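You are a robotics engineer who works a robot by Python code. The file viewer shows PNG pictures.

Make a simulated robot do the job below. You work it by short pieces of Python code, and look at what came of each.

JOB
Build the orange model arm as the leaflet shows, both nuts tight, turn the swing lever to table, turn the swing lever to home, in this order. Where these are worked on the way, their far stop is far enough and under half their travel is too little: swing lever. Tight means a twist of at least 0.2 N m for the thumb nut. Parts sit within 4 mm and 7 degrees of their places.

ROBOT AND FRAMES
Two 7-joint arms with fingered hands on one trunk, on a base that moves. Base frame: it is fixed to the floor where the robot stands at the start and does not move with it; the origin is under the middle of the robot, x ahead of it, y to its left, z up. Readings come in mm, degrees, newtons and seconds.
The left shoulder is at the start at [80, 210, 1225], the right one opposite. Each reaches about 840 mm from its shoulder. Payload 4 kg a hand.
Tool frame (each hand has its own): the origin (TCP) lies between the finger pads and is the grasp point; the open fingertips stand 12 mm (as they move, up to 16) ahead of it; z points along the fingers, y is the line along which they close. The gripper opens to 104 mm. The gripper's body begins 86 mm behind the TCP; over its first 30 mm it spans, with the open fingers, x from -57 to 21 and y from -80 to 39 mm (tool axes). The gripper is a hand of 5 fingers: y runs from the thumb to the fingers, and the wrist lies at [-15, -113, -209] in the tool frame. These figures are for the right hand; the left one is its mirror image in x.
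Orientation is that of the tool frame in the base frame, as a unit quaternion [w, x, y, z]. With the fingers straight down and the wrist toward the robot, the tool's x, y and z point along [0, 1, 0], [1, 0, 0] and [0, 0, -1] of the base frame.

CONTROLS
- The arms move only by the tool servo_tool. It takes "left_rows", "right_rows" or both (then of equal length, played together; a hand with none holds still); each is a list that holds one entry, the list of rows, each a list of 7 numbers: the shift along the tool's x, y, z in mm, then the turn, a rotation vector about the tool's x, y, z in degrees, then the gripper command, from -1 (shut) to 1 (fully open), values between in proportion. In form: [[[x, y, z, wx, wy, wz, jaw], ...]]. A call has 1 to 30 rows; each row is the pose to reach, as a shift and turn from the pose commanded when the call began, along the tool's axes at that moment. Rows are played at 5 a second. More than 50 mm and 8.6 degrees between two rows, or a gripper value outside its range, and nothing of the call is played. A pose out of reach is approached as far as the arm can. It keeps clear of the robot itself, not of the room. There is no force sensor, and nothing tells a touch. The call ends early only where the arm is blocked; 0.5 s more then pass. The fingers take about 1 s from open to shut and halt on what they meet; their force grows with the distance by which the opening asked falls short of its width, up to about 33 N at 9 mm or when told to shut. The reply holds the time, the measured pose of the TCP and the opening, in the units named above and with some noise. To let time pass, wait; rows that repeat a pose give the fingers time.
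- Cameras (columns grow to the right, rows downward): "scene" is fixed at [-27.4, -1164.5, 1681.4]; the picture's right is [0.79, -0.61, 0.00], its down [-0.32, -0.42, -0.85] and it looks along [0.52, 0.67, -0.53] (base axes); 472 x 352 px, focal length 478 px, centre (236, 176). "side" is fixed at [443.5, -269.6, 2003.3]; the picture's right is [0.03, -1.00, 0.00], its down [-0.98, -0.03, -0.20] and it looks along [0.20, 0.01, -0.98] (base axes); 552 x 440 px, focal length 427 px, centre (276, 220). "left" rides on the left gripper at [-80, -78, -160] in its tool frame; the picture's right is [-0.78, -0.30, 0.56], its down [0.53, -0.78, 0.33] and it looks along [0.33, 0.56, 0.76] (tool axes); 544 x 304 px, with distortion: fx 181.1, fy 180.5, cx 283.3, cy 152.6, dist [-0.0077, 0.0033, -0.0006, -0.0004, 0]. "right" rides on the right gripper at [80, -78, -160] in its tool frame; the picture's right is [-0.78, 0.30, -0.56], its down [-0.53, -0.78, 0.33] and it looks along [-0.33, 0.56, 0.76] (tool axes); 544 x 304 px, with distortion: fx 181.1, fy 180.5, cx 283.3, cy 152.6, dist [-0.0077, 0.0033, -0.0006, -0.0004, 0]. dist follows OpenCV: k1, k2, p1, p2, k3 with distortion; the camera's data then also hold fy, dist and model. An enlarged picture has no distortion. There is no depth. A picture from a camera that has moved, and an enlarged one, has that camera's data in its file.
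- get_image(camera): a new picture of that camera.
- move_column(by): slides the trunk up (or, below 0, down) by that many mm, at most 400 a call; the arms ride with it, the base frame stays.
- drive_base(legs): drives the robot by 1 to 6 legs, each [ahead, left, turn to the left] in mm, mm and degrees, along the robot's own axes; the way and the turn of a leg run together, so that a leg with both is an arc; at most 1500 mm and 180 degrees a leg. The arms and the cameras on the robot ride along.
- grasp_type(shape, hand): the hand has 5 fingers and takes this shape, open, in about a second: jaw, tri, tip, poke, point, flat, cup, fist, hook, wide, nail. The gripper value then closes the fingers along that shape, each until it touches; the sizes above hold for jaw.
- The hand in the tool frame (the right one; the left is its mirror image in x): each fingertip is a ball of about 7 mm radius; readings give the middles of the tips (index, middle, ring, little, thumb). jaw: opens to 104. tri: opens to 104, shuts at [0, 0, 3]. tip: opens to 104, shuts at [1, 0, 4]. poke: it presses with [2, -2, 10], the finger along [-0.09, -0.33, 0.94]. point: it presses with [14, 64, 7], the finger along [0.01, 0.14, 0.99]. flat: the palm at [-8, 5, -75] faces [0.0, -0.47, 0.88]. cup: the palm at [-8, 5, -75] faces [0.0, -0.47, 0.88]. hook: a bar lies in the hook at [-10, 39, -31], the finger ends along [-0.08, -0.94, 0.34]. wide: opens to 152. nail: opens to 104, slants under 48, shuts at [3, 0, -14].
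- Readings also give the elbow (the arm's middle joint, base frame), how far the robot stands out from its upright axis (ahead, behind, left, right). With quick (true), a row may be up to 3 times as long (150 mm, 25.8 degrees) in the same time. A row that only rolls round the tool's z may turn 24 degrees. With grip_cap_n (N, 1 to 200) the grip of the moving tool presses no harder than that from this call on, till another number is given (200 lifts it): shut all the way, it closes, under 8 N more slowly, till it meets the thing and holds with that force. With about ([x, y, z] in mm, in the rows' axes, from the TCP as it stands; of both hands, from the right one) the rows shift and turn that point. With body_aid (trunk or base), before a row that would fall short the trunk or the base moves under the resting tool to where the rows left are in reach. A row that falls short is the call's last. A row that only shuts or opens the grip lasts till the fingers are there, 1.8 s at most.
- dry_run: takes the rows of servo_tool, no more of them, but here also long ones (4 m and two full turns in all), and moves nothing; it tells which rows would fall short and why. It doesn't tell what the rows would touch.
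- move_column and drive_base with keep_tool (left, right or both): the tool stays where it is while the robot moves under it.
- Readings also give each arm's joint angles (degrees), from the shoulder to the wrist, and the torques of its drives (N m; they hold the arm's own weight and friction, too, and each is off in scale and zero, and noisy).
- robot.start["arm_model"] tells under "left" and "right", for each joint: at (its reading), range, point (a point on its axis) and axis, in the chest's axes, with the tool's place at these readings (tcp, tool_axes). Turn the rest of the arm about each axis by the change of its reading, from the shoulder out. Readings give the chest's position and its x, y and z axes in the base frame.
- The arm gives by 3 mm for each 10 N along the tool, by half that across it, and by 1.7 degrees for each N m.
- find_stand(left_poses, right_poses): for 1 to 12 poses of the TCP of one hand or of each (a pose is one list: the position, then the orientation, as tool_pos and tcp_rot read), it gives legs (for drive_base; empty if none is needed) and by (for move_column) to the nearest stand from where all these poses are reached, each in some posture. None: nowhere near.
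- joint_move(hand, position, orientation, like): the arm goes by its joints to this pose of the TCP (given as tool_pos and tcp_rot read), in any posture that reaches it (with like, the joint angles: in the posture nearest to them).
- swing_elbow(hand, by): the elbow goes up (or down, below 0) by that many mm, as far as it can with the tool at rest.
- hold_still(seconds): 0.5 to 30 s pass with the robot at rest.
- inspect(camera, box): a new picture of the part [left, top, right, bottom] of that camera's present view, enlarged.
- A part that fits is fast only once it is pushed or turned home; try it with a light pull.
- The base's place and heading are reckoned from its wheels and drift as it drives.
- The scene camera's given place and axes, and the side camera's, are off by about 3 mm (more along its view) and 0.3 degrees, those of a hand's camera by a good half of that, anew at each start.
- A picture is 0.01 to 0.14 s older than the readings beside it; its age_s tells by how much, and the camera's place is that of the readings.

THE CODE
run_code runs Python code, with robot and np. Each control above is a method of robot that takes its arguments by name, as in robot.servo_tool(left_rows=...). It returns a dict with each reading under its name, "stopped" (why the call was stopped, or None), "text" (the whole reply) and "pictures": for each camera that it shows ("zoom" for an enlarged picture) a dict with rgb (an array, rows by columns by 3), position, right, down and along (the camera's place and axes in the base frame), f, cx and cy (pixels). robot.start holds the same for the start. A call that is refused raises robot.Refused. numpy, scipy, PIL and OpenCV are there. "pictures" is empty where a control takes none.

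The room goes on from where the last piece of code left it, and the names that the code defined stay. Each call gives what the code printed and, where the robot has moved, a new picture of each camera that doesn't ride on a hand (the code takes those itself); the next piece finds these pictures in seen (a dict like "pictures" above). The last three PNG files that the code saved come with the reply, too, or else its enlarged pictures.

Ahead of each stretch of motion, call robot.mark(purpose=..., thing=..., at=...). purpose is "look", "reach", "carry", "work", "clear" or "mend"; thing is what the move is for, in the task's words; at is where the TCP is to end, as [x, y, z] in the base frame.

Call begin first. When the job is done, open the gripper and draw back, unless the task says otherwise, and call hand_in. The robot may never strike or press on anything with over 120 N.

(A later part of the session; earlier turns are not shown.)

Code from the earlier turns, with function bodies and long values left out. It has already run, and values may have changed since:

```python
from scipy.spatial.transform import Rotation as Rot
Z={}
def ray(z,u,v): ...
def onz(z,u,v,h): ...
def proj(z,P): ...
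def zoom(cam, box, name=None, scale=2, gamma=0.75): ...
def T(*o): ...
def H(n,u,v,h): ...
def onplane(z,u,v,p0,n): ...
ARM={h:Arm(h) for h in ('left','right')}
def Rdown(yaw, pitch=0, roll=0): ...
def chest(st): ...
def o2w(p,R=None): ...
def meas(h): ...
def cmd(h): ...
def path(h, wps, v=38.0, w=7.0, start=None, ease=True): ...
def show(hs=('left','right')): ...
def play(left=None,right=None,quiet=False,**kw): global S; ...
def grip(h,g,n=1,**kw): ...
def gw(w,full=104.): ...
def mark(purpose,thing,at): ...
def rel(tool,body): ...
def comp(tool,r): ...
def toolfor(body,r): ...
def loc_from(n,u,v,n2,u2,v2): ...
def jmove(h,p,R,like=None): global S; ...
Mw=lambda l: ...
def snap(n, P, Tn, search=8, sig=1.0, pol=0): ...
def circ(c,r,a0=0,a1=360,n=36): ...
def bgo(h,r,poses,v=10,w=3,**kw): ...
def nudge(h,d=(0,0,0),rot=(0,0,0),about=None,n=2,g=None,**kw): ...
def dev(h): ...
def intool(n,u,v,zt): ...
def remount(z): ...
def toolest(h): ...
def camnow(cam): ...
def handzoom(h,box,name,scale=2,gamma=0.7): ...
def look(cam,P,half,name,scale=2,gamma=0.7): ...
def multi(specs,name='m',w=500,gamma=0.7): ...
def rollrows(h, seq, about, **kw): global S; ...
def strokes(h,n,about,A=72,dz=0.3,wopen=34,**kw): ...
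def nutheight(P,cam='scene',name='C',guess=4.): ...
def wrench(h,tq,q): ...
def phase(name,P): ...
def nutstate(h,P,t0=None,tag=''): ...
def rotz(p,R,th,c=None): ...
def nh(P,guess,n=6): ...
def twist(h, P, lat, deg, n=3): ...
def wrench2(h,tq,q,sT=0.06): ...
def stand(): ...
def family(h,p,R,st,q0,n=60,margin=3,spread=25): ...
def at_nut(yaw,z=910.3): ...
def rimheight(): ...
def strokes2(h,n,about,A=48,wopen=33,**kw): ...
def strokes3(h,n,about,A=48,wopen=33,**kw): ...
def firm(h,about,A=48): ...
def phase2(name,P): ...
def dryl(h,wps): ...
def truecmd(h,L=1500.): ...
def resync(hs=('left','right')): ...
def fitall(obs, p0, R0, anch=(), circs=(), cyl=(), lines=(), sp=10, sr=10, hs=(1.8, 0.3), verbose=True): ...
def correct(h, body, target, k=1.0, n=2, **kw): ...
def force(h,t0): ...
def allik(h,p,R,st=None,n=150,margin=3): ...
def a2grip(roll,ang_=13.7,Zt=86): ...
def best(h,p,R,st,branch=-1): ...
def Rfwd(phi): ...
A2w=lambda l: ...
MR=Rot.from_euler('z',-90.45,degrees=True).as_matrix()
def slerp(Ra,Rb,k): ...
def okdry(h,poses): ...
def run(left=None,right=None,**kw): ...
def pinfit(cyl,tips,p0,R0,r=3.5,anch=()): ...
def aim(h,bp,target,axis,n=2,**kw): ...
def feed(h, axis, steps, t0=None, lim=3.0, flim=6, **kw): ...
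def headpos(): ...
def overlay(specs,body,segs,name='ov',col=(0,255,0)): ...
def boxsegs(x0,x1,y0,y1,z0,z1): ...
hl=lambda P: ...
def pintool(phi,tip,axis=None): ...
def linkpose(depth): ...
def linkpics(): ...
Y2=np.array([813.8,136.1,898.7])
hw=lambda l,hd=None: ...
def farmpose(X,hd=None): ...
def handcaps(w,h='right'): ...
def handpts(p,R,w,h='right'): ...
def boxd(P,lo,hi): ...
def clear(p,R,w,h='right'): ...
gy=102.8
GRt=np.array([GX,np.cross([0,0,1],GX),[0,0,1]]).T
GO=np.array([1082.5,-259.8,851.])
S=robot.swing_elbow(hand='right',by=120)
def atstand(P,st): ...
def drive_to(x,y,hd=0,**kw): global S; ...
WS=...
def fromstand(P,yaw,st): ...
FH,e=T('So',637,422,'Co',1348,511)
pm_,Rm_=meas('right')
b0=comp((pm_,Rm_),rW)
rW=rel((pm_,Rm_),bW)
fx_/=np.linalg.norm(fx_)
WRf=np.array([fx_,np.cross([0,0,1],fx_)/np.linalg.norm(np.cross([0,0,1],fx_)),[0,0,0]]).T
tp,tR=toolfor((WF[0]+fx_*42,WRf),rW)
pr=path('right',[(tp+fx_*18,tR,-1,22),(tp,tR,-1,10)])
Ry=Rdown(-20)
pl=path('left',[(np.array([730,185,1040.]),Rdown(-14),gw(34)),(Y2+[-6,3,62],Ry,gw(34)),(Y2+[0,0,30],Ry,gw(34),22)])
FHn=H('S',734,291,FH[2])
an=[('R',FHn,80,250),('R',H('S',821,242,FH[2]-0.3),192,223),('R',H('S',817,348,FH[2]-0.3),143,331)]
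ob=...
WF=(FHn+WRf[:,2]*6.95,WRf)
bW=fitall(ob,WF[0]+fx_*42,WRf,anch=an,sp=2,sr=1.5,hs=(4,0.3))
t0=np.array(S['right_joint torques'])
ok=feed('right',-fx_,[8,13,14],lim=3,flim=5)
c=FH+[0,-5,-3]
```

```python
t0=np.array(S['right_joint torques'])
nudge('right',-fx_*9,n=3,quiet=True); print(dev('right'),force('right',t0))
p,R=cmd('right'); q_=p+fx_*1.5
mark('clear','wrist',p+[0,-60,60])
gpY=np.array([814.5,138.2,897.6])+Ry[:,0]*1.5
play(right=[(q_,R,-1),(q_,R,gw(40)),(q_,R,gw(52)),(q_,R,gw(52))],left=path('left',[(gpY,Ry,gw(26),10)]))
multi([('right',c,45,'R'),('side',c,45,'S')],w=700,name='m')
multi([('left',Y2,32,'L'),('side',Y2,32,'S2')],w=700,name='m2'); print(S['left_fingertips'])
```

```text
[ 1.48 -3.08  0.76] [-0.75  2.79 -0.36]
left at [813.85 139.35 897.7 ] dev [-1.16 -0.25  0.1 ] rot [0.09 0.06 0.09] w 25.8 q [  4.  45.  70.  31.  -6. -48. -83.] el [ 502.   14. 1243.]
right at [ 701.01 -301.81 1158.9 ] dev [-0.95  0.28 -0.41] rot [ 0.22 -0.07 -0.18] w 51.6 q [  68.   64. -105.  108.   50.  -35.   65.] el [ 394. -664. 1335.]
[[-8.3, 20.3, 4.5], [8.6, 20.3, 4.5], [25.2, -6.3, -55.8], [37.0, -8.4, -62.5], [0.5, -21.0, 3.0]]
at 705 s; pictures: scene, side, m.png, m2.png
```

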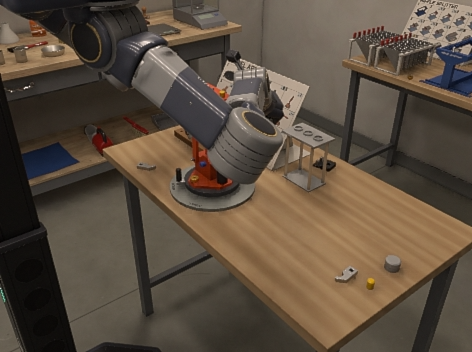

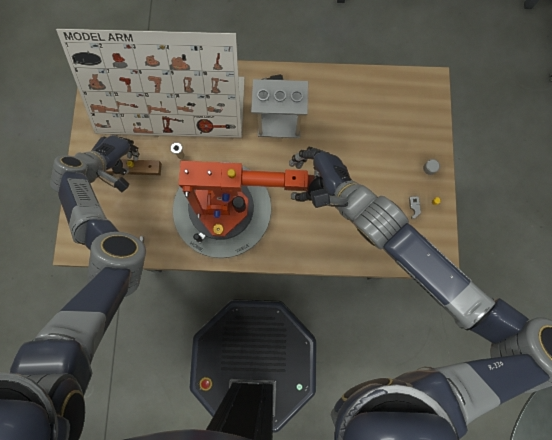

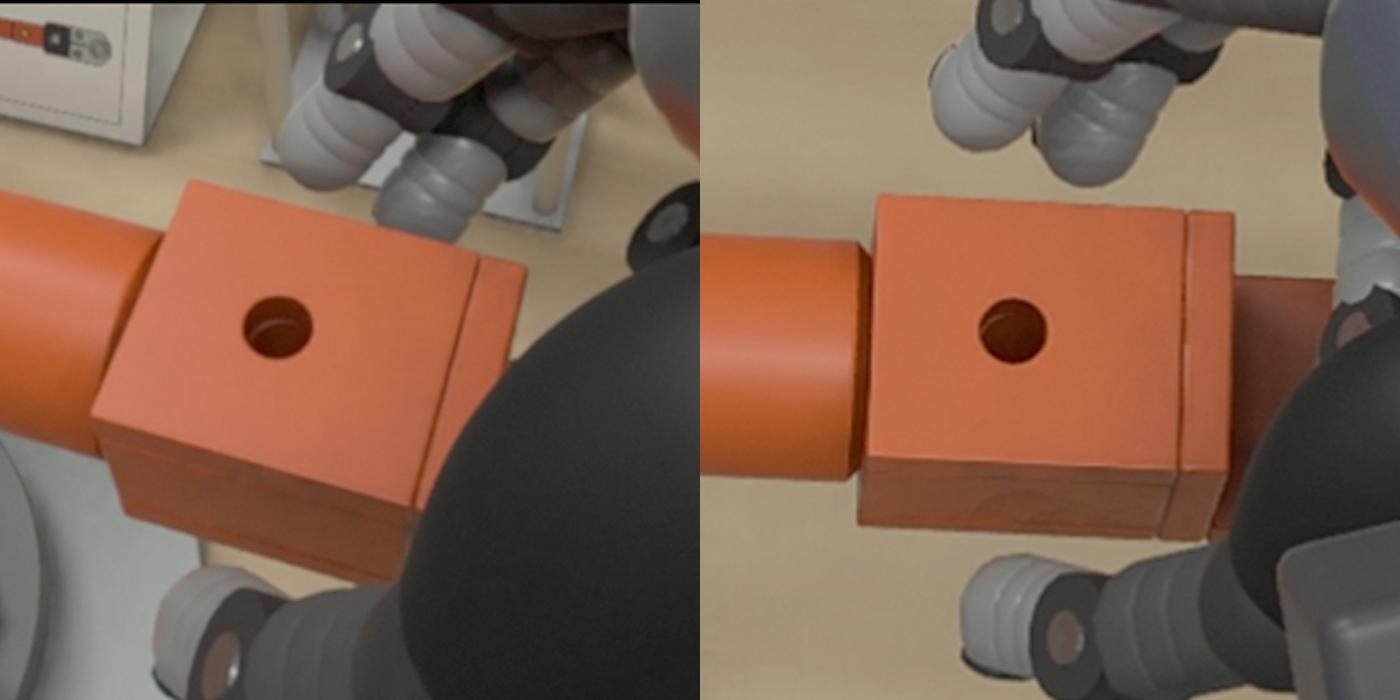

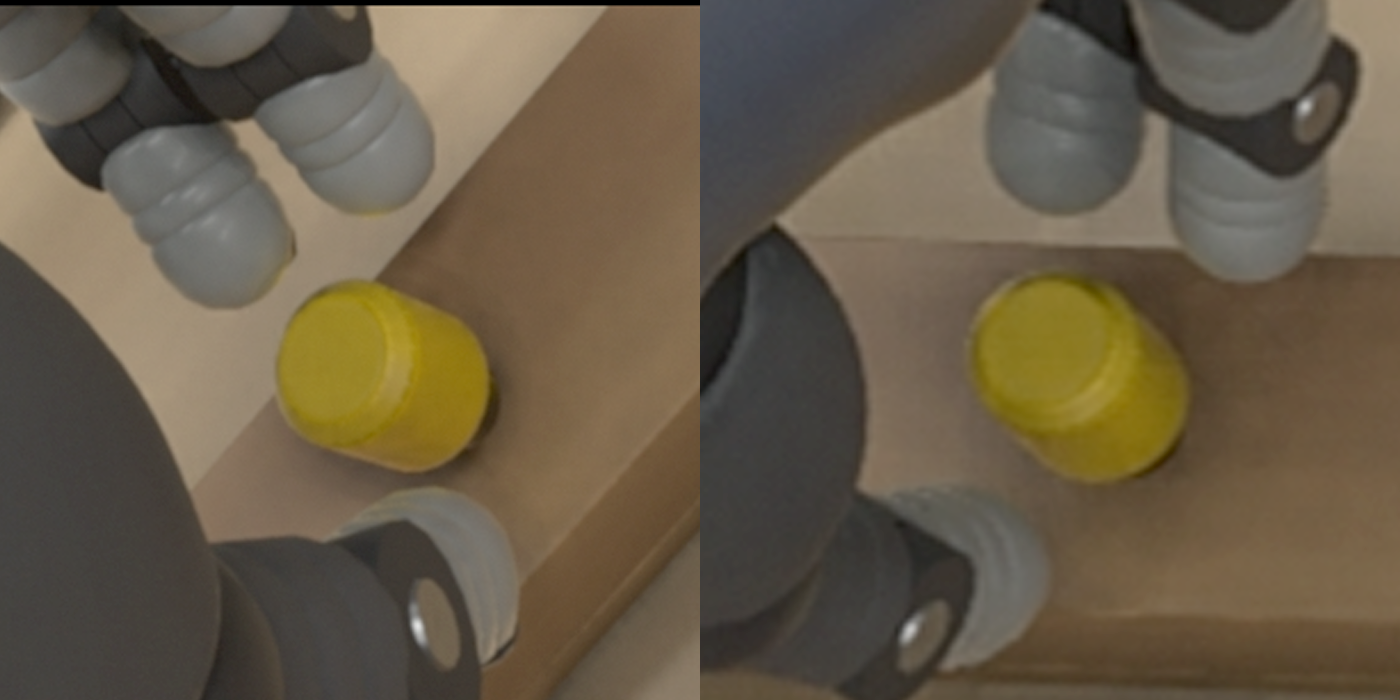

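```python
a_,b_,c_=H('S2',1062,138,893.2),H('S2',1247,205,893.2),H('S2',968,575,894.7); pn_=H('S2',1046,340,898.7)
for x_ in (a_,b_,c_): print(Ry.T@(x_-pn_))
mid_=Ry.T@((a_+b_)/4+c_/2-pn_); print('centre of tips relative to pin',mid_)
if abs(mid_[0])>0.9: nudge('left',-Ry[:,0]*mid_[0],n=1,quiet=True)
mark('reach','second yellow pin',gpY)
grip('left',-1,grip_cap_n=9); print(S['left_fingertips'])
WH=H('S',1013,330,1172.0); print('wrist hole',WH)
F2=(500,-490,60,1250)
RK=Rdown(gy+90,0,0); 
for roll in (0,-10,-20,-30):
    RK=Rdown(gy+90,0,roll); gpK=GO+GRt@[0,0,11.5]
    print(roll,RK[:,2].round(2),clear(gpK,RK,70),[best('right',gpK,RK,st) for st in [(500,-490,60,1250),(500,-450,60,1280),(500,-450,50,1250)]])
```

```text
[ 9.65 19.23  5.5 ]
[-8.97 19.69  5.5 ]
[ -1.33 -22.25   4.  ]
centre of tips relative to pin [-0.5  -1.39  4.75]
left at [813.95 139.25 897.8 ] dev [-1.06 -0.36  0.2 ] rot [0.09 0.06 0.09] w 8.3 q [  4.  45.  70.  31.  -6. -48. -83.] el [ 502.   14. 1243.]
[[-8.8, 9.9, 4.2], [9.0, 11.8, 4.1], [25.7, -6.7, -59.4], [35.8, -6.7, -65.9], [-0.1, -12.0, 3.2]]
wrist hole [ 701.8  -301.67 1172.  ]
0 [ 0.  0. -1.] ('sbase', 26.3, 52.1) [None, None, None]
-10 [-0.04  0.17 -0.98] ('sbase', 27.6, 50.5) [None, None, None]
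-20 [-0.08  0.33 -0.94] ('sbase', 28.6, 47.2) [None, None, None]
-30 [-0.11  0.49 -0.87] ('sbase', 27.8, 42.3) [None, None, None]
at 707 s; pictures: scene, side
```

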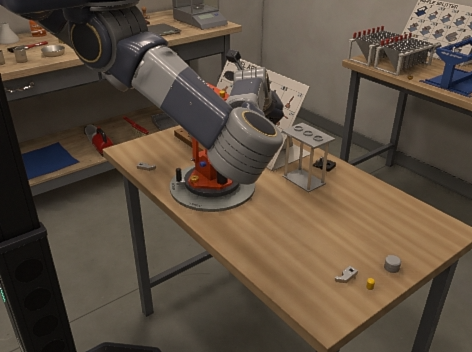

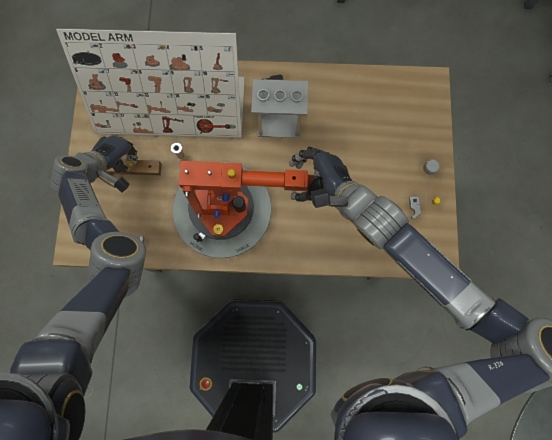

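```python
def fam(h,p,R,st,k=4,branch=-1):
    o=allik(h,p,R,st,n=120,margin=0); o=o[np.sign(o[:,5])==branch] if branch else o
    if not len(o): return None
    rg=np.degrees(ARM[h].rng); m=np.minimum(o[:,:7]-rg[:,0],rg[:,1]-o[:,:7]).min(1); i=np.argsort(-m)[:1]
    return np.r_[o[i[0]],m[i[0]]].round()
for roll in (0,-15,-25):
    RK=Rdown(gy+90,0,roll); w_=gpK+RK@[-15,-113,-209]; print('roll',roll,'wrist',w_.round())
    for st in [(500,-490,60,1250),(500,-450,60,1280),(500,-450,50,1250),(520,-480,60,1250),(520,-480,75,1250),(520,-480,60,1300)]:
        c_,Rz=chest(st); sh=c_+Rz@ARM['right'].p[1]
        print('  ',st,sh.round(),round(np.linalg.norm(w_-sh)),fam('right',gpK,RK,st))
```

```text
roll 0 wrist [1189. -220. 1072.]
   (500, -490, 60, 1250) [ 722. -525. 1251.] 586 [  34.   78. -130.   18.  142. -100. -154.  994. -409. 1200.   15.]
   (500, -450, 60, 1280) [ 722. -485. 1281.] 577 [  42.   75. -120.   25.  129.  -97. -154. 1005. -411. 1212.   18.]
   (500, -450, 50, 1250) [ 712. -523. 1251.] 593 [  22.   76. -128.   11.  140. -103. -157.  979. -400. 1189.    9.]
   (520, -480, 60, 1250) [ 742. -515. 1251.] 565 [  40.   80. -126.   32.  137.  -95. -148. 1028. -430. 1213.   20.]
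   (520, -480, 75, 1250) [ 743. -457. 1251.] 536 [  67.   83. -125.   46.  132.  -91. -147. 1042. -432. 1225.   22.]
   (520, -480, 60, 1300) [ 742. -515. 1301.] 583 [  36.   73. -126.   20.  136.  -95. -154. 1012. -410. 1222.   18.]
roll -15 wrist [1201. -273. 1068.]
   (500, -490, 60, 1250) [ 722. -525. 1251.] 572 [  47.   70.  -89.   28.  109. -101. -157. 1002. -482. 1150.   14.]
   (500, -450, 60, 1280) [ 722. -485. 1281.] 566 [  53.   64.  -78.   32.   94. -102. -159.  990. -472. 1145.   13.]
   (500, -450, 50, 1250) [ 712. -523. 1251.] 579 [  35.   70.  -84.   24.  104. -103. -160.  989. -471. 1146.   12.]
   (520, -480, 60, 1250) [ 742. -515. 1251.] 551 [  53.   73.  -99.   40.  117.  -95. -153. 1030. -500. 1165.   19.]
   (520, -480, 75, 1250) [ 743. -457. 1251.] 526 [  80.   72. -100.   50.  113.  -96. -153. 1027. -500. 1161.   19.]
   (520, -480, 60, 1300) [ 742. -515. 1301.] 569 [  48.   60.  -73.   30.   89. -100. -158.  998. -480. 1148.   14.]
roll -25 wrist [1209. -308. 1058.]
   (500, -490, 60, 1250) [ 722. -525. 1251.] 568 [  52.   64.  -72.   31.   97. -103. -163.  990. -504. 1116.    9.]
   (500, -450, 60, 1280) [ 722. -485. 1281.] 565 [  26.   76.  126.   32.  -99. -101.  160.  955. -306. 1218.   12.]
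   (500, -450, 50, 1250) [ 712. -523. 1251.] 575 [  40.   65.  -70.   26.   96. -104. -166.  981. -493. 1120.    6.]
   (520, -480, 60, 1250) [ 742. -515. 1251.] 547 [  58.   66.  -86.   41.  108.  -98. -159. 1016. -527. 1128.   13.]
   (520, -480, 75, 1250) [ 743. -457. 1251.] 526 [  36.   83.  129.   50. -105. -100.  150.  968. -258. 1229.   15.]
   (520, -480, 60, 1300) [ 742. -515. 1301.] 566 [  21.   72.  121.   32.  -92.  -99.  163.  956. -321. 1219.    9.]
at 707 s; pictures: none, as the robot has not moved
```

```python
p,R=cmd('right')
pr=path('right',[(p+[0,-14,34],R,gw(56),18),(np.array([712,-430,1232.]),Rdown(35,0,20),gw(66)),(np.array([706,-540,1232.]),Rdown(105),gw(74))])
p,R=cmd('left'); WHo=WH+[0,-2.5,0]*np.array([0,0,0])
pl=path('left',[(p+[0,0,34],R,-1,12),(np.array([805,100,1080.]),R,-1),(np.array([770,-20,1245.]),R,-1),(np.array([735,-180,1262.]),R,-1),(WH+[6,24,68],R,-1),(WH+[0,0,54],R,-1,14)])
print(len(pl),len(pr),dryl('left',[(x[0],x[1]) for x in pl[::2]]+[(WH+[0,0,15],R)]))
mark('carry','second yellow pin',WH+[0,0,15])
run(left=pl,right=pr)
c=WH+[0,0,22]
multi([('left',c,40,'L'),('side',c,40,'S'),('scene',c,40,'C')],w=600,name='m'); print(S['left_fingertips'])
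```

```text
23 20 every row is in reach
left at [ 701.6  -302.42 1228.2 ] dev [-0.21 -0.75  2.2 ] rot [0.09 0.06 0.25] w 7.2 q [-75.  55.  52.  88. -43. -83.  -8.] el [ 350. -221. 1283.]
right at [ 706.07 -540.83 1231.3 ] dev [ 0.07 -0.83 -0.7 ] rot [-0.13  0.1   0.03] w 72.9 q [  56.   84.  -82.   56.  116. -102. -101.] el [ 461. -662. 1423.]
[[-8.8, 9.9, 4.2], [9.3, 10.7, 4.0], [24.7, -4.9, -64.4], [37.0, -5.1, -69.6], [-0.9, -12.3, 3.3]]
at 713 s; pictures: scene, side, m.png
```

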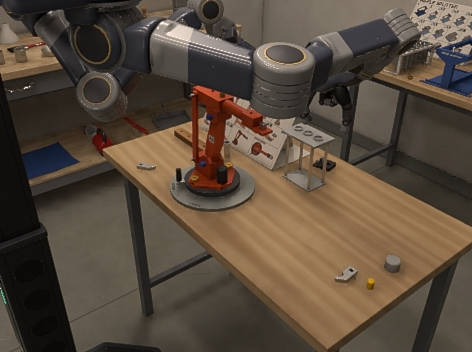

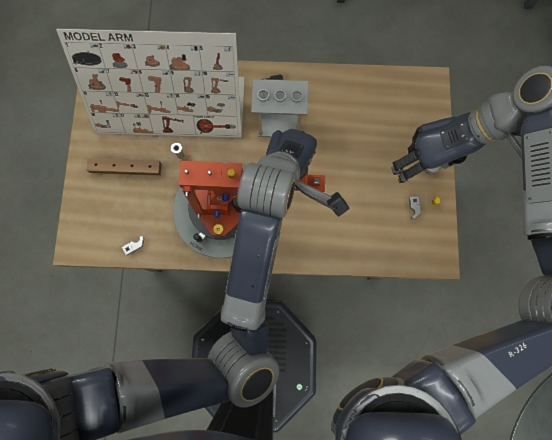

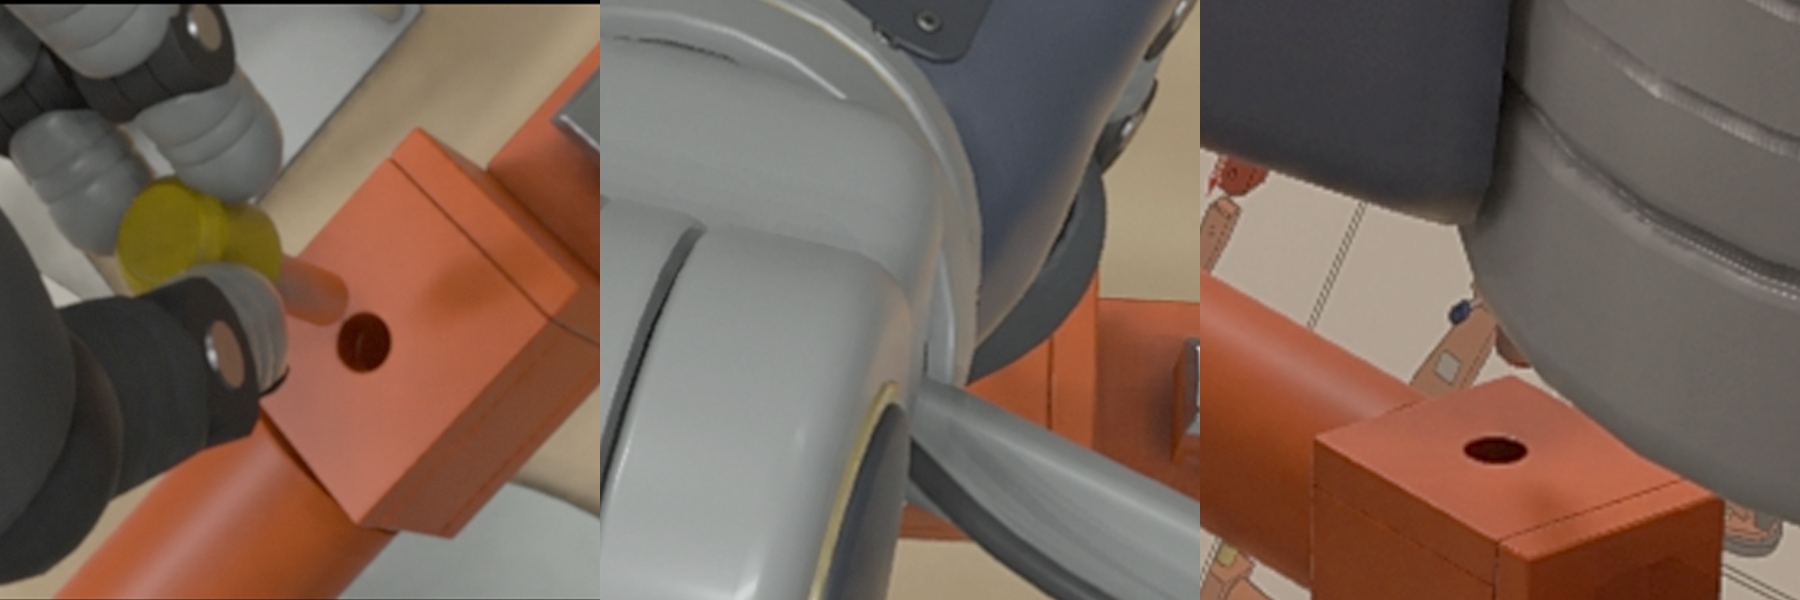

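```python
mark('look','second yellow pin',cmd('right')[0])
S=robot.swing_elbow(hand='right',by=80); print(S['stopped']); show()
multi([('left',c,40,'L'),('scene',c,40,'C')],w=800,name='m'); print(S['left_fingertips'])
```

```text
None
left at [ 701.8  -302.13 1228.2 ] dev [-0.   -0.46  2.2 ] rot [0.19 0.13 0.25] w 7.2 q [-75.  55.  52.  88. -43. -83.  -8.] el [ 350. -221. 1283.]
right at [ 706.48 -540.54 1231.4 ] dev [ 0.48 -0.54 -0.6 ] rot [-0.13  0.1   0.03] w 72.9 q [  55.   97. -108.   56.  141.  -92. -110.] el [ 469. -657. 1503.]
[[-8.8, 9.9, 4.2], [9.3, 10.7, 4.0], [24.7, -4.9, -64.4], [37.0, -5.1, -69.6], [-0.9, -12.3, 3.3]]
at 714 s; pictures: scene, side, m.png
```

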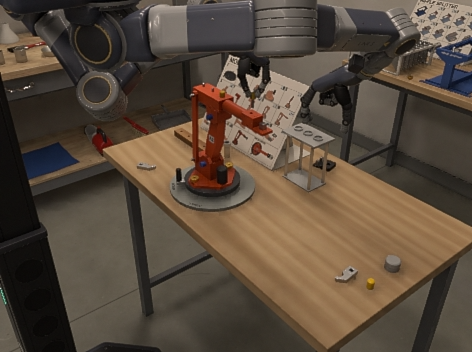

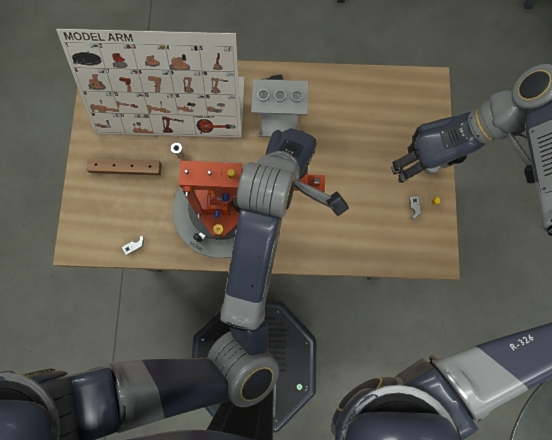

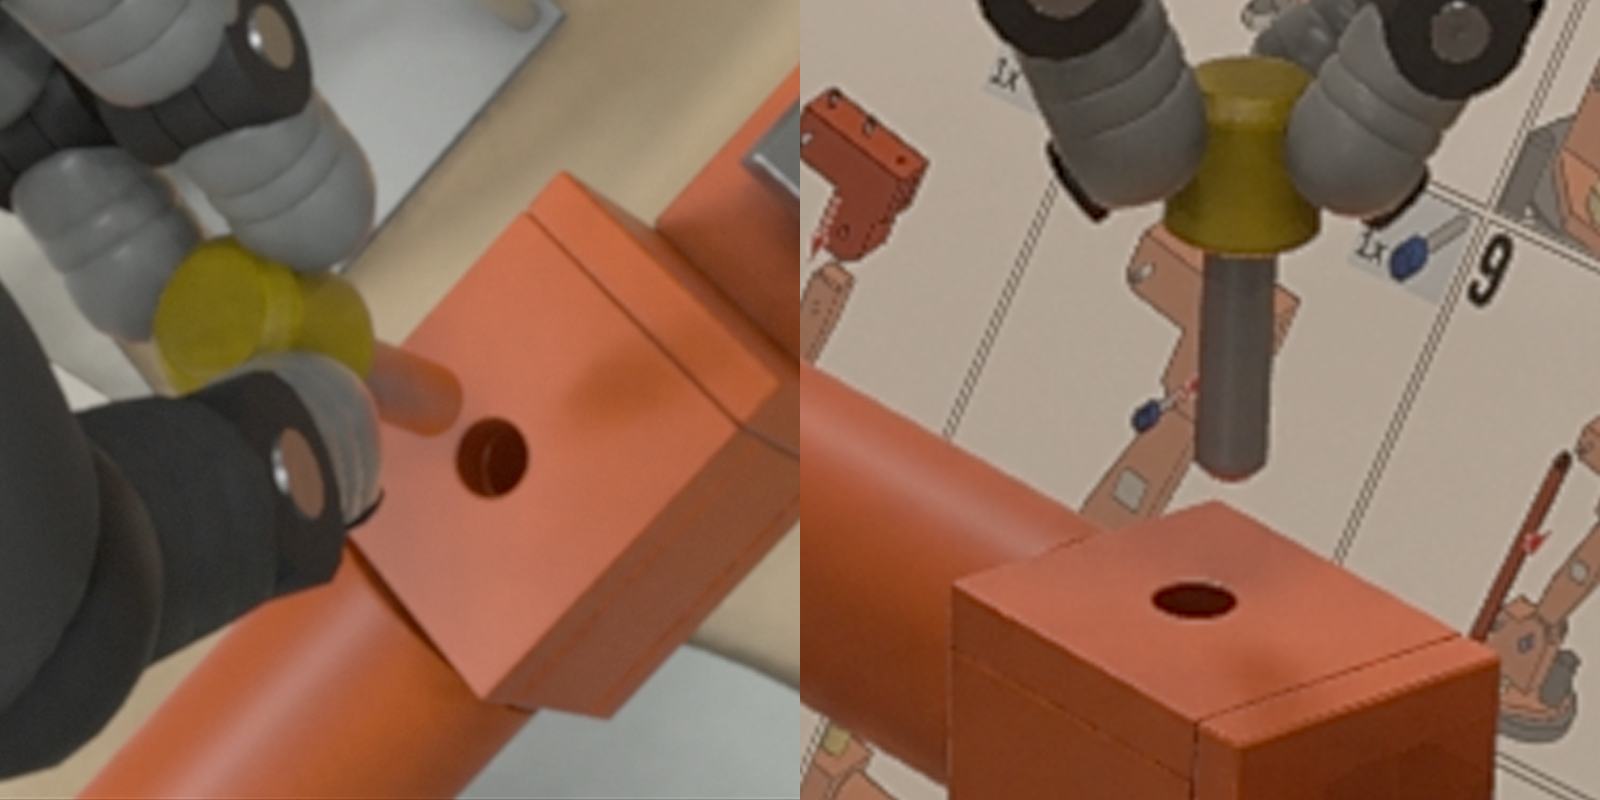

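```python
u_,v_=proj(Z['S'],WH)
ob=[('S',[0,0,0],u_,v_),('C',[0,0,0],1195,600),('C',[-17.7,-17.2,0],953,582),('C',[-17.7,17.2,0],1221,502),('C',[28.1,-17.2,0],1240,749),('C',[28.1,17.2,0],1499,659),
    ('L',[0,0,0],492,458),('L',[-17.7,-17.2,0],484,699),('L',[28.1,-17.2,0],782,383),('L',[28.1,17.2,0],565,171)]
WD=fitall(ob,*WF,sp=3,sr=2,hs=(3,0.3)); print(WD[0],np.degrees(Rot.from_matrix(WD[1]@MR.T).as_rotvec()))
A_=[('L',WD[0]+WD[1]@np.array(l,float),u,v) for n,l,u,v in ob if n=='L']
pm_,Rm_=meas('left')
bp=fitall([('L',[0,0,0],437,402),('C',[0,0,0],1231,474),('L',[0,0,-42.6],213,320),('C',[0,0,-42.6],1252,78)],pm_+Rm_@[0,0,42],Rm_,anch=A_,cyl=[('L',[0,0,0],[0,0,1],3.5,u,v) for u,v in [(385,343),(445,369),(388,426),(425,436)]]+[('C',[0,0,0],[0,0,1],3.5,u,v) for u,v in [(1203,265),(1196,455),(1276,265),(1269,455)]],sr=6,hs=(3,0.3))
WH=WD[0]; WDN=-WD[1][:,2]; print(bp[0],bp[1][:,2],WH-bp[0],WDN)
mark('work','second yellow pin',WH+[0,0,15])
aim('left',bp,WH-WDN*3.5,WDN,n=3)
c=WH+[0,0,14]
multi([('left',c,35,'L'),('scene',c,35,'C')],w=800,name='m'); overlay(['L','C'],WD,[((0,0,0),(0,0,30))])
```

```text
fit shift [-0.14  0.2  -1.2 ] rot [ 0.31  0.01 -0.33] sd [0.32 0.34 0.31 0.59 0.74 0.49] 
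 cams ['left'] [ 0.13 -2.81 -1.77  0.07  0.02  0.  ] 
 res [-0.1  0.   0.1  0.3  0.1  0.1 -0.2 -0.2 -0.3 -0.2  0.6  0.1  0.1  0.2 -0.2  0.   0.1 -0.1  0.  -0.1]
[ 701.81 -301.62 1171.93] [ 1.46  0.   -0.52]
fit shift [ 2.12 -2.56  0.06] rot [0.28 0.59 0.  ] sd [0.44 0.42 0.5  0.73 0.8  6.  ] 
 cams ['left'] [ 0.3  -2.92 -1.45  0.02  0.    0.03] 
 res [ 0.   0.3  0.1  0.2  0.1 -0.3 -0.4 -0.3  0.2  0.2  0.3 -0.   0.2  0.2  0.   0.1  0.1  0.2 -0.2  0.   0.1 -0.2  0.  -0.2]
[ 703.83 -304.55 1186.26] [-0.01  0.01 -1.  ] [ -2.02   2.93 -14.33] [ 0.    0.03 -1.  ]
left at [ 698.65 -300.14 1215.1 ] dev [-0.63 -0.63 -0.09] rot [-0.06  0.38  0.11] w 7.2 q [-76.  53.  52.  89. -42. -81.  -8.] el [ 339. -215. 1273.]
at 715 s; pictures: scene, side, m.png, ov.png
```

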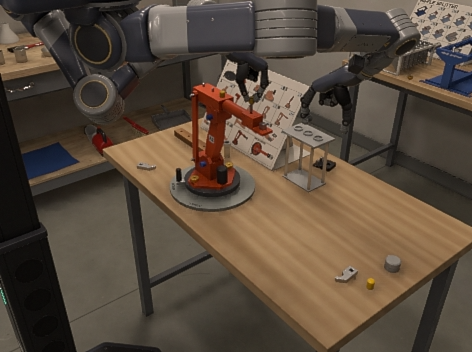

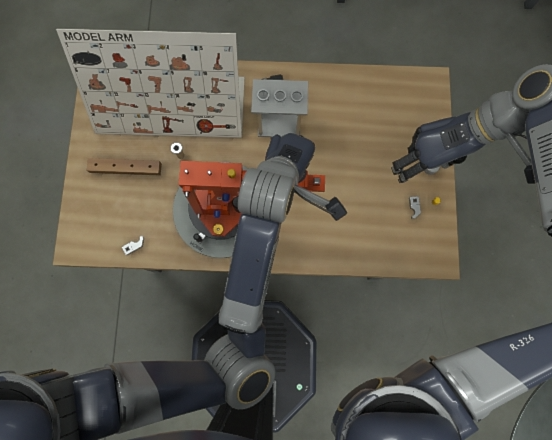

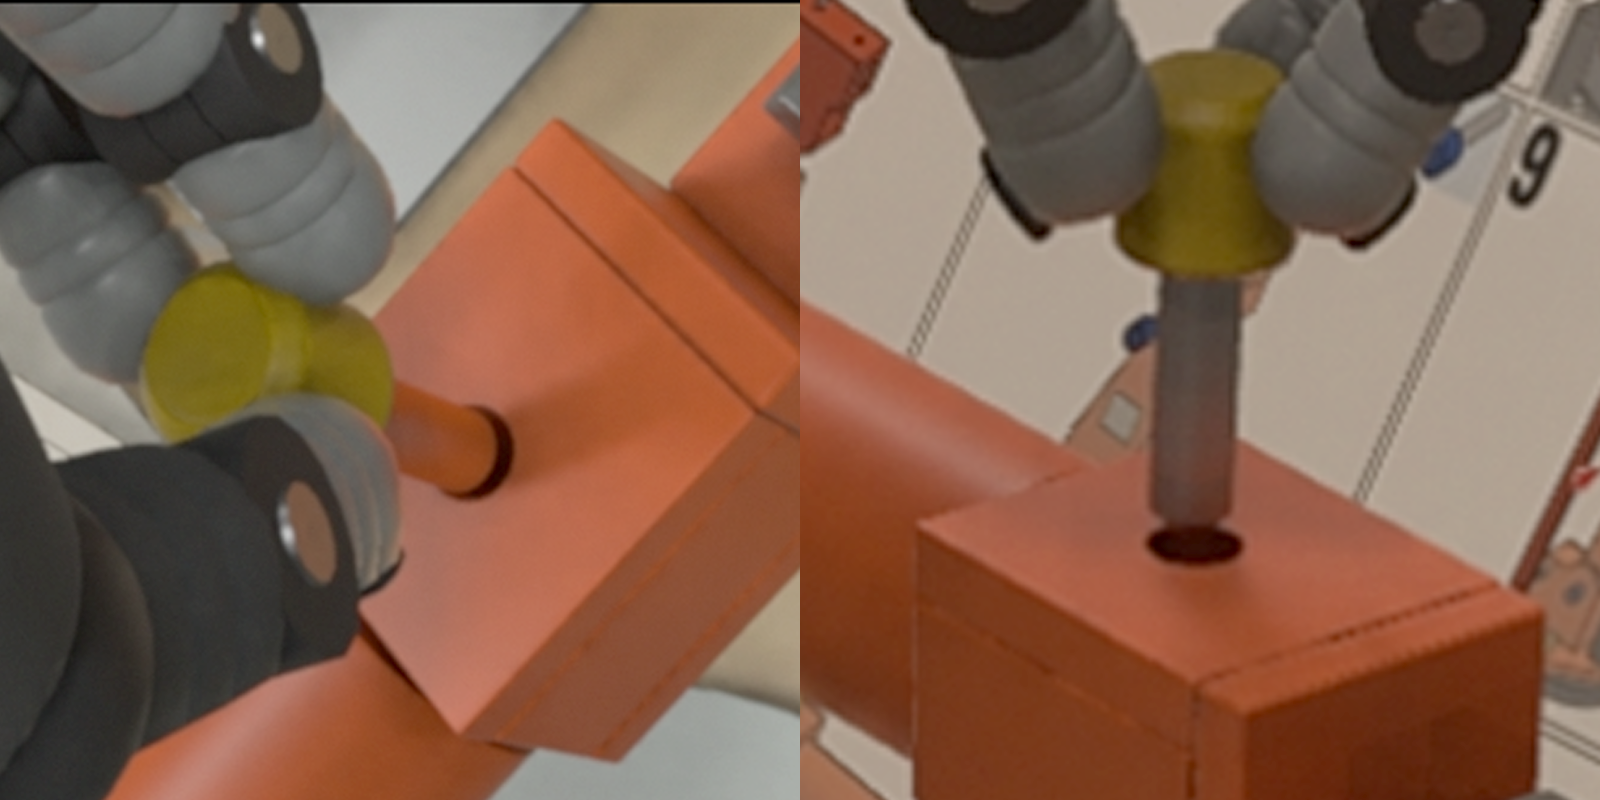

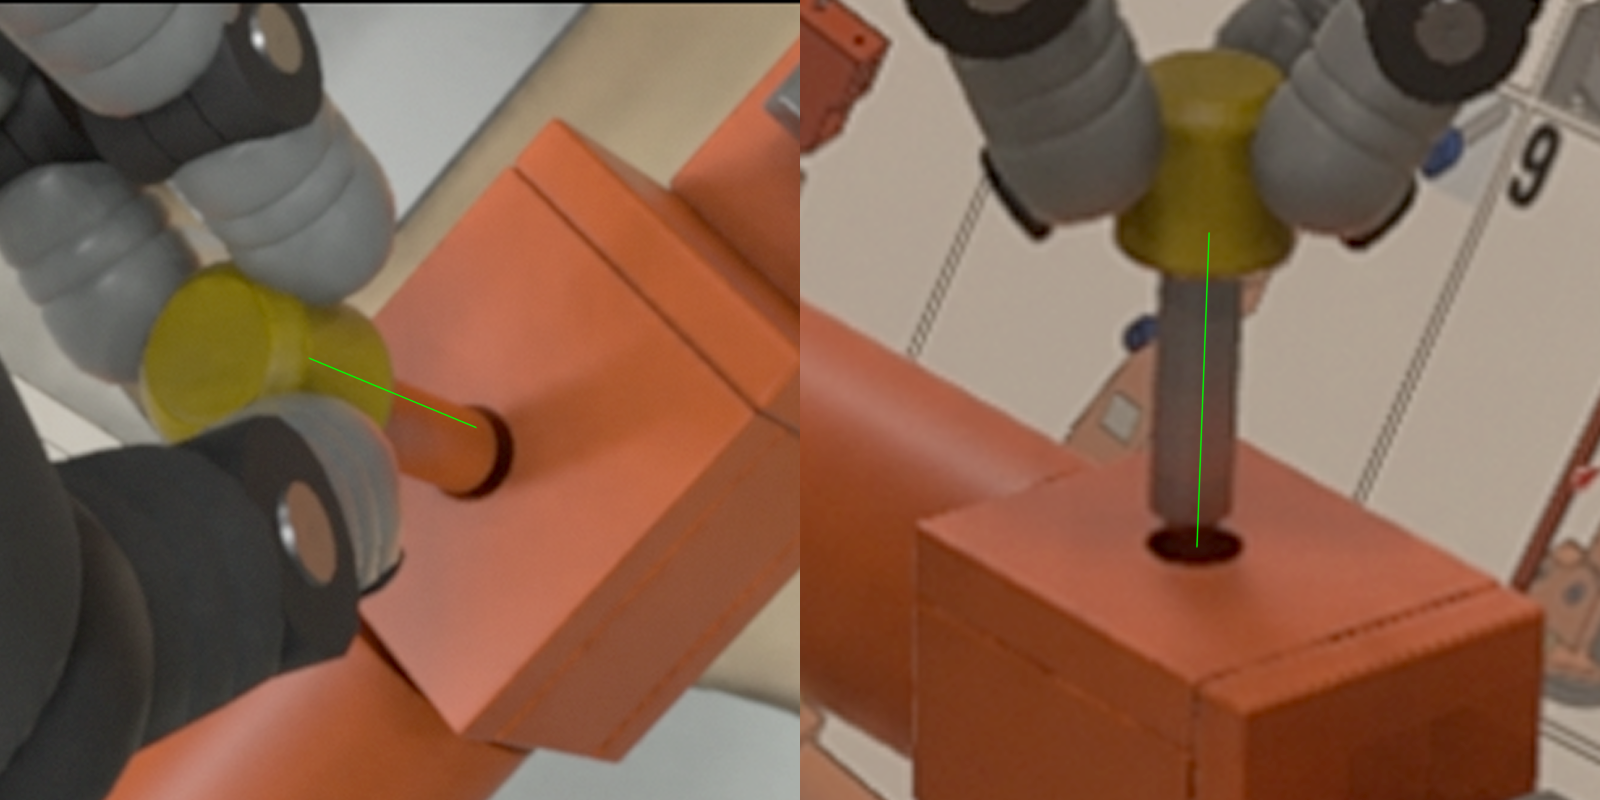

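```python
t0=np.array(S['left_joint torques'])
nudge('left',np.array([0.5,-0.1,0])+WDN*1,n=1,quiet=True)
ok=feed('left',WDN,[6,7,12],lim=2.5,flim=3); print(ok,S['left_fingertips'])
multi([('left',c,35,'L'),('scene',c,35,'C')],w=800,name='m')
```

```text
fed 6 dev [0.31 0.85 1.61] force [-0.4   0.23 -0.53]
fed 7 dev [0.22 1.08 0.51] force [-0.34  0.52  0.07]
fed 12 dev [-0.25  1.98  0.4 ] force [-0.15  0.46  0.79]
True [[-8.8, 9.9, 4.2], [9.3, 10.7, 4.0], [24.7, -4.9, -64.4], [37.0, -5.1, -69.6], [-0.9, -12.3, 3.3]]
at 718 s; pictures: scene, side, m.png
```

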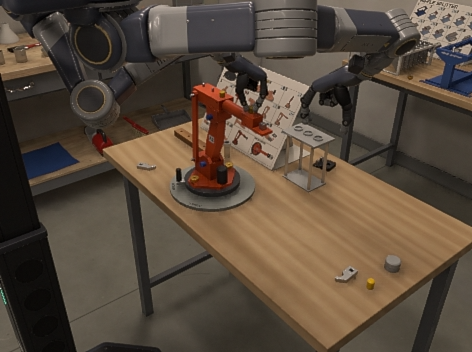

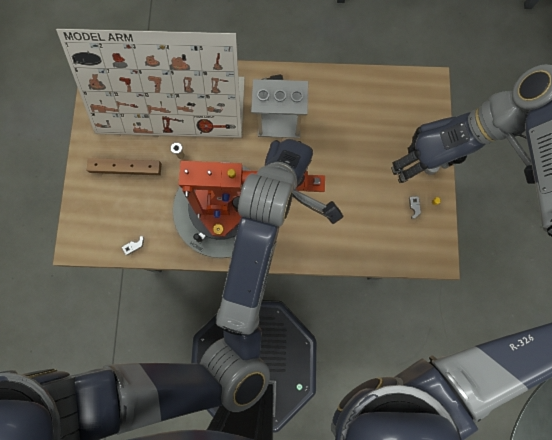

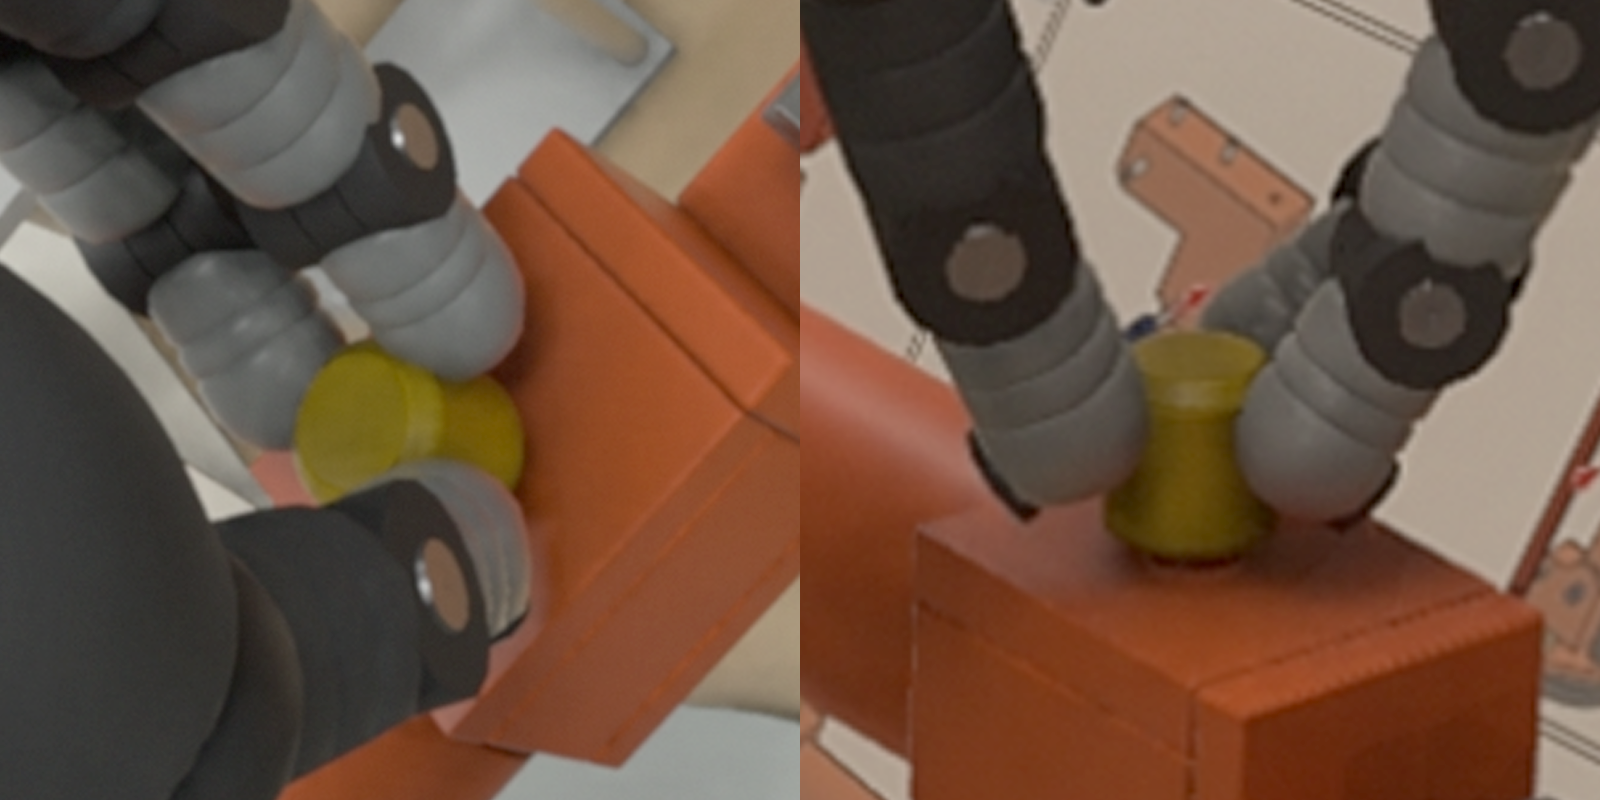

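```python
nudge('left',WDN*4.3,n=2,quiet=True); print(dev('left'),force('left',t0))
p,R=cmd('left'); mark('clear','second yellow pin',[590,270,1150])
q_=p+[0,0,1.5]
play(left=[(q_,R,gw(18)),(q_,R,gw(30)),(q_,R,gw(30))],quiet=True,grip_cap_n=20)
pl=path('left',[(q_+[0,2,42],R,gw(34),16),(np.array([690,-150,1262.]),Rdown(-18),gw(34)),(np.array([640,120,1215.]),Rdown(-12),gw(34)),(np.array([590,270,1150.]),Rdown(-5),gw(34))])
print(len(pl)); run(left=pl)
multi([('side',WH+[0,-20,0],70,'S'),('scene',WH+[0,-20,0],70,'C')],w=800,name='m')
def vplane(z,u1,v1,u2,v2):
    c1,d1=ray(z,u1,v1); c2,d2=ray(z,u2,v2); n_=np.cross(d1,d2); return c1,n_/np.linalg.norm(n_)
def vedge(a,b):
    P=[vplane(*a),vplane(*b)]; A_=np.array([n[:2] for c,n in P]); return np.linalg.solve(A_,[n@c-n[2]*850 for c,n in P])
print('column front right',vedge((Z['S5'],434,308,420,510),(Z['C5'],833,240,926,590))-[218.7,-163.2])
c1,d1=ray(Z['S5'],287,304); c2,d2=ray(Z['S5'],434,308); 
for hz in (150,200,250,300): print(hz,onz(Z['S5'],287,304,hz)[:2]-[218.7,-163.2],onz(Z['S5'],434,308,hz)[:2]-[218.7,-163.2],onz(Z['S5'],375,3,hz)[:2]-[218.7,-163.2],onz(Z['S5'],595,240,hz)[:2]-[218.7,-163.2])
```

```text
[-0.24 -1.63  2.9 ] [-0.95  1.38 -2.47]
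20
left at [ 589.82  272.94 1151.6 ] dev [-0.18  2.94  1.6 ] rot [-0.07  0.25 -0.17] w 33.5 q [   5.   47.   76.  103.   -9. -111.  -86.] el [ 510.   20. 1250.]
column front right [-66.29 -86.9 ]
150 [-89.03  84.3 ] [-88.27 -80.3 ] [244.68   0.13] [ -10.17 -259.31]
200 [-80.53  79.13] [-79.78 -81.03] [244.18  -2.77] [  -3.79 -255.21]
250 [-72.03  73.96] [-71.3  -81.76] [243.68  -5.67] [   2.58 -251.11]
300 [-63.52  68.79] [-62.82 -82.49] [243.18  -8.57] [   8.96 -247.02]
at 725 s; pictures: scene, side, m.png
```

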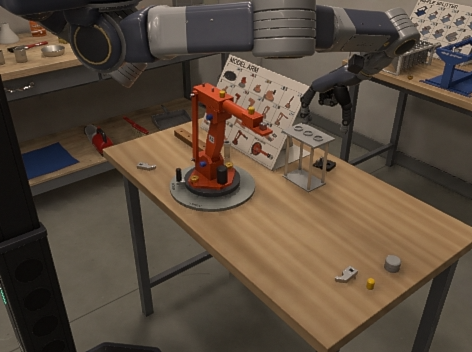

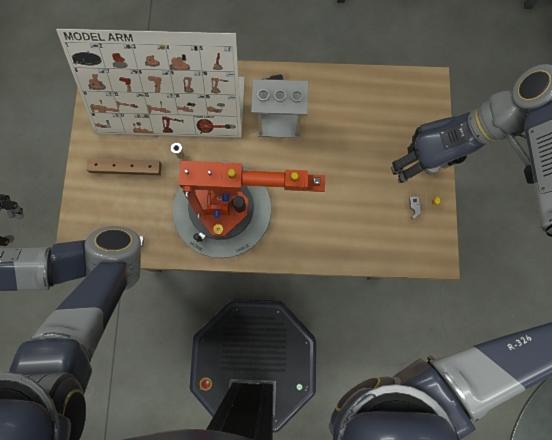

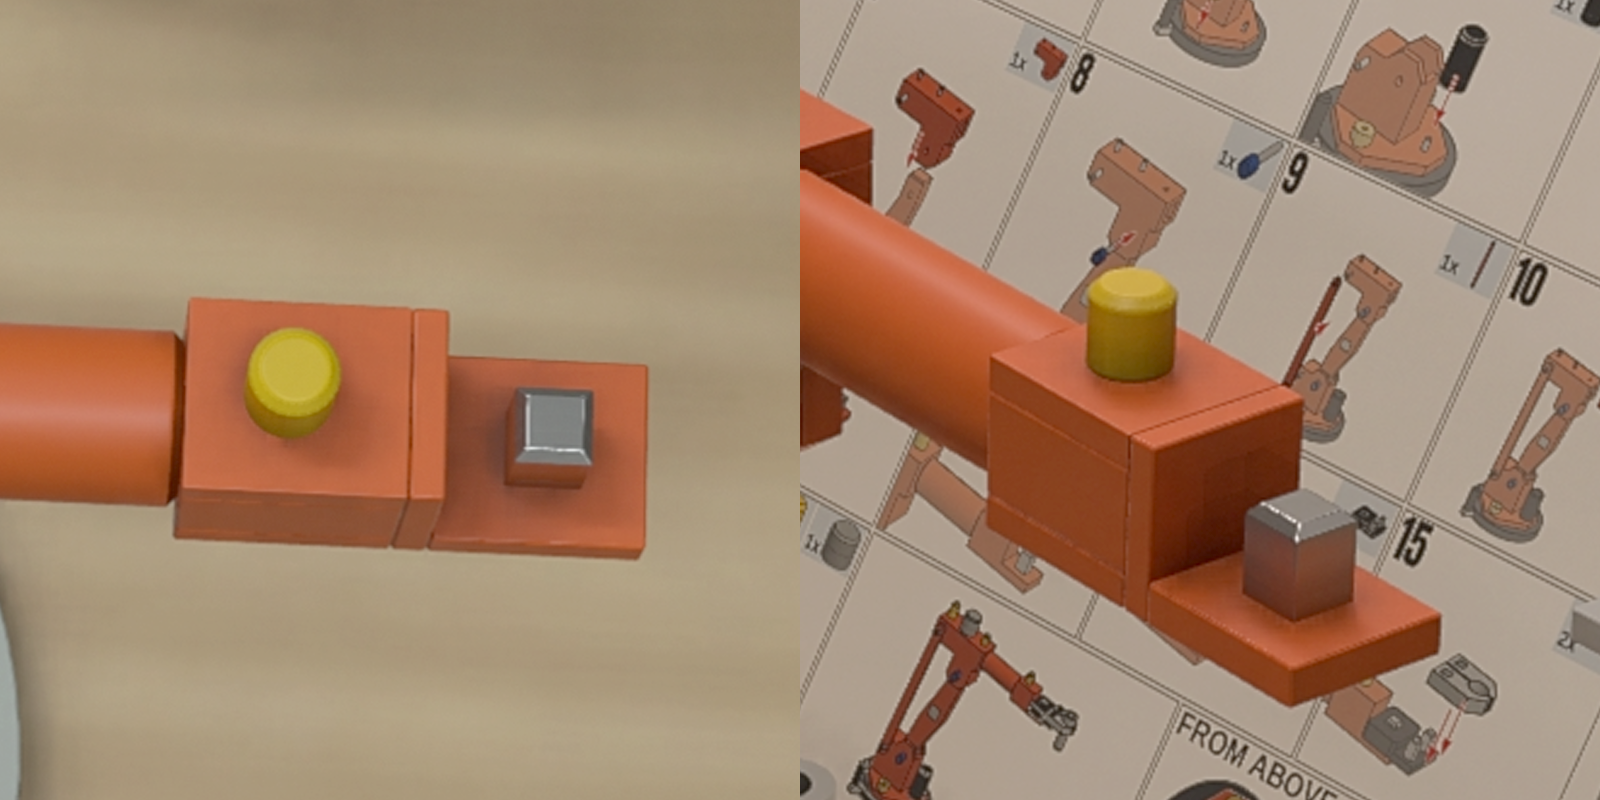

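```python
ob=[('S',[-17.7,17.2,0],190,298),('S',[-17.7,-17.2,0],183,487),('S',[28.1,17.2,0],448,312),('S',[28.1,-17.2,0],443,498),('S',[67,17.2,-25.8],648,366),('S',[67,-17.2,-25.8],643,550),
    ('C',[-17.7,-17.2,0],991,354),('C',[28.1,-17.2,0],1151,447),('C',[28.1,17.2,0],1302,398),('C',[67,-17.2,-25.8],1294,671),('C',[67,17.2,-25.8],1441,616),('C',[-17.7,-17.2,-33.7],988,526)]
WD=fitall(ob,*WD); wl=lambda P:WD[1].T@(P-WD[0])
PG,e=T('S',555,424,'C',1301,507); print('peg top',PG,wl(PG),e,'pin top',wl(T('S',296,372,'C',1132,287)[0]),np.degrees(Rot.from_matrix(WD[1]@MR.T).as_rotvec()))
print('peg size',[wl(H('S',u,v,PG[2]-2.5)).round(1) for u,v in [(519,388),(594,390),(591,464),(516,462)]])
octa=np.array([onz(Z['S5'],u,v,270)[:2]-[218.7,-163.2] for u,v in [(280,2),(470,5),(595,145),(590,345),(445,485),(130,325),(142,130)]]); print(octa.round())
zoom('side',[0,0,552,440],None,1); 
F2=(480,-385,40,1340); s0=stand(); th=np.radians(F2[2]-s0[2]); a=np.radians(s0[2])+th/2; d=(np.array(F2[:2])-s0[:2])/np.sinc(th/2/np.pi); d=np.array([d@[np.cos(a),np.sin(a)],d@[-np.sin(a),np.cos(a)]])
for k in np.linspace(0,1,6):
    t_=th*k; a=np.radians(s0[2])+t_/2; c_=np.array(s0[:2])+np.array([[np.cos(a),-np.sin(a)],[np.sin(a),np.cos(a)]])@d*k*np.sinc(t_/2/np.pi); st=(c_[0],c_[1],s0[2]+np.degrees(t_),s0[3])
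    Rz=Rot.from_euler('z',st[2],degrees=True).as_matrix()[:2,:2]
    print(np.round(st),'leg in base',(Rz.T@(np.array([600,-701])-c_)).round(),'col corner x',round((c_+Rz@[-58,-95])[0]),'L elbow',atstand(o2w(S['left_elbow']),st),'R hand',atstand(meas('right')[0],st))
```

```text
fit shift [ 0.15 -0.17 -0.7 ] rot [ 0.39 -0.39  0.22] sd [0.23 0.18 0.3  0.37 0.69 0.3 ] 
 cams [] [] 
 res [-0.1 -0.1 -0.2 -0.1  0.2 -0.1  0.1  0.4 -0.1  0.   0.1 -0.1 -0.2  0.2  0.3  0.6  0.5  0.2 -0.6 -0.3  0.1 -0.3 -0.4 -0.2]
peg top [ 701.3  -349.71 1162.04] [48.2  -0.09 -7.64] [0.03, 0.03] pin top [ 0.44 -0.18 15.6 ] [ 1.85 -0.38 -0.29]
peg size [array([ 42. ,   7. , -10.4]), array([ 55.3,   7.3, -10. ]), array([55.1, -6.4, -9.9]), array([ 41.8,  -6.6, -10.3])]
[[ 241.   96.]
 [ 245. -110.]
 [ 102. -248.]
 [ -99. -246.]
 [-239.  -99.]
 [ -94.  235.]
 [ 103.  236.]]
[ 221. -188.   -0. 1460.] leg in base [ 381. -511.] col corner x 163 L elbow [ 514.   22. 1250.] R hand [ 706. -541. 1231.]
[ 261. -242.    8. 1460.] leg in base [ 274. -501.] col corner x 216 L elbow [ 521.    8. 1250.] R hand [ 790. -523. 1231.]
[ 307. -289.   16. 1460.] leg in base [ 169. -477.] col corner x 278 L elbow [ 530.   -5. 1250.] R hand [ 871. -493. 1231.]
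[ 360. -329.   24. 1460.] leg in base [  68. -437.] col corner x 346 L elbow [ 541.  -17. 1250.] R hand [ 947. -452. 1231.]
[ 418. -361.   32. 1460.] leg in base [ -26. -385.] col corner x 419 L elbow [ 554.  -27. 1250.] R hand [1016. -401. 1231.]
[ 480. -385.   40. 1460.] leg in base [-111. -319.] col corner x 497 L elbow [ 567.  -35. 1250.] R hand [1078. -341. 1231.]
at 725 s; pictures: 1079_zoom.png
```

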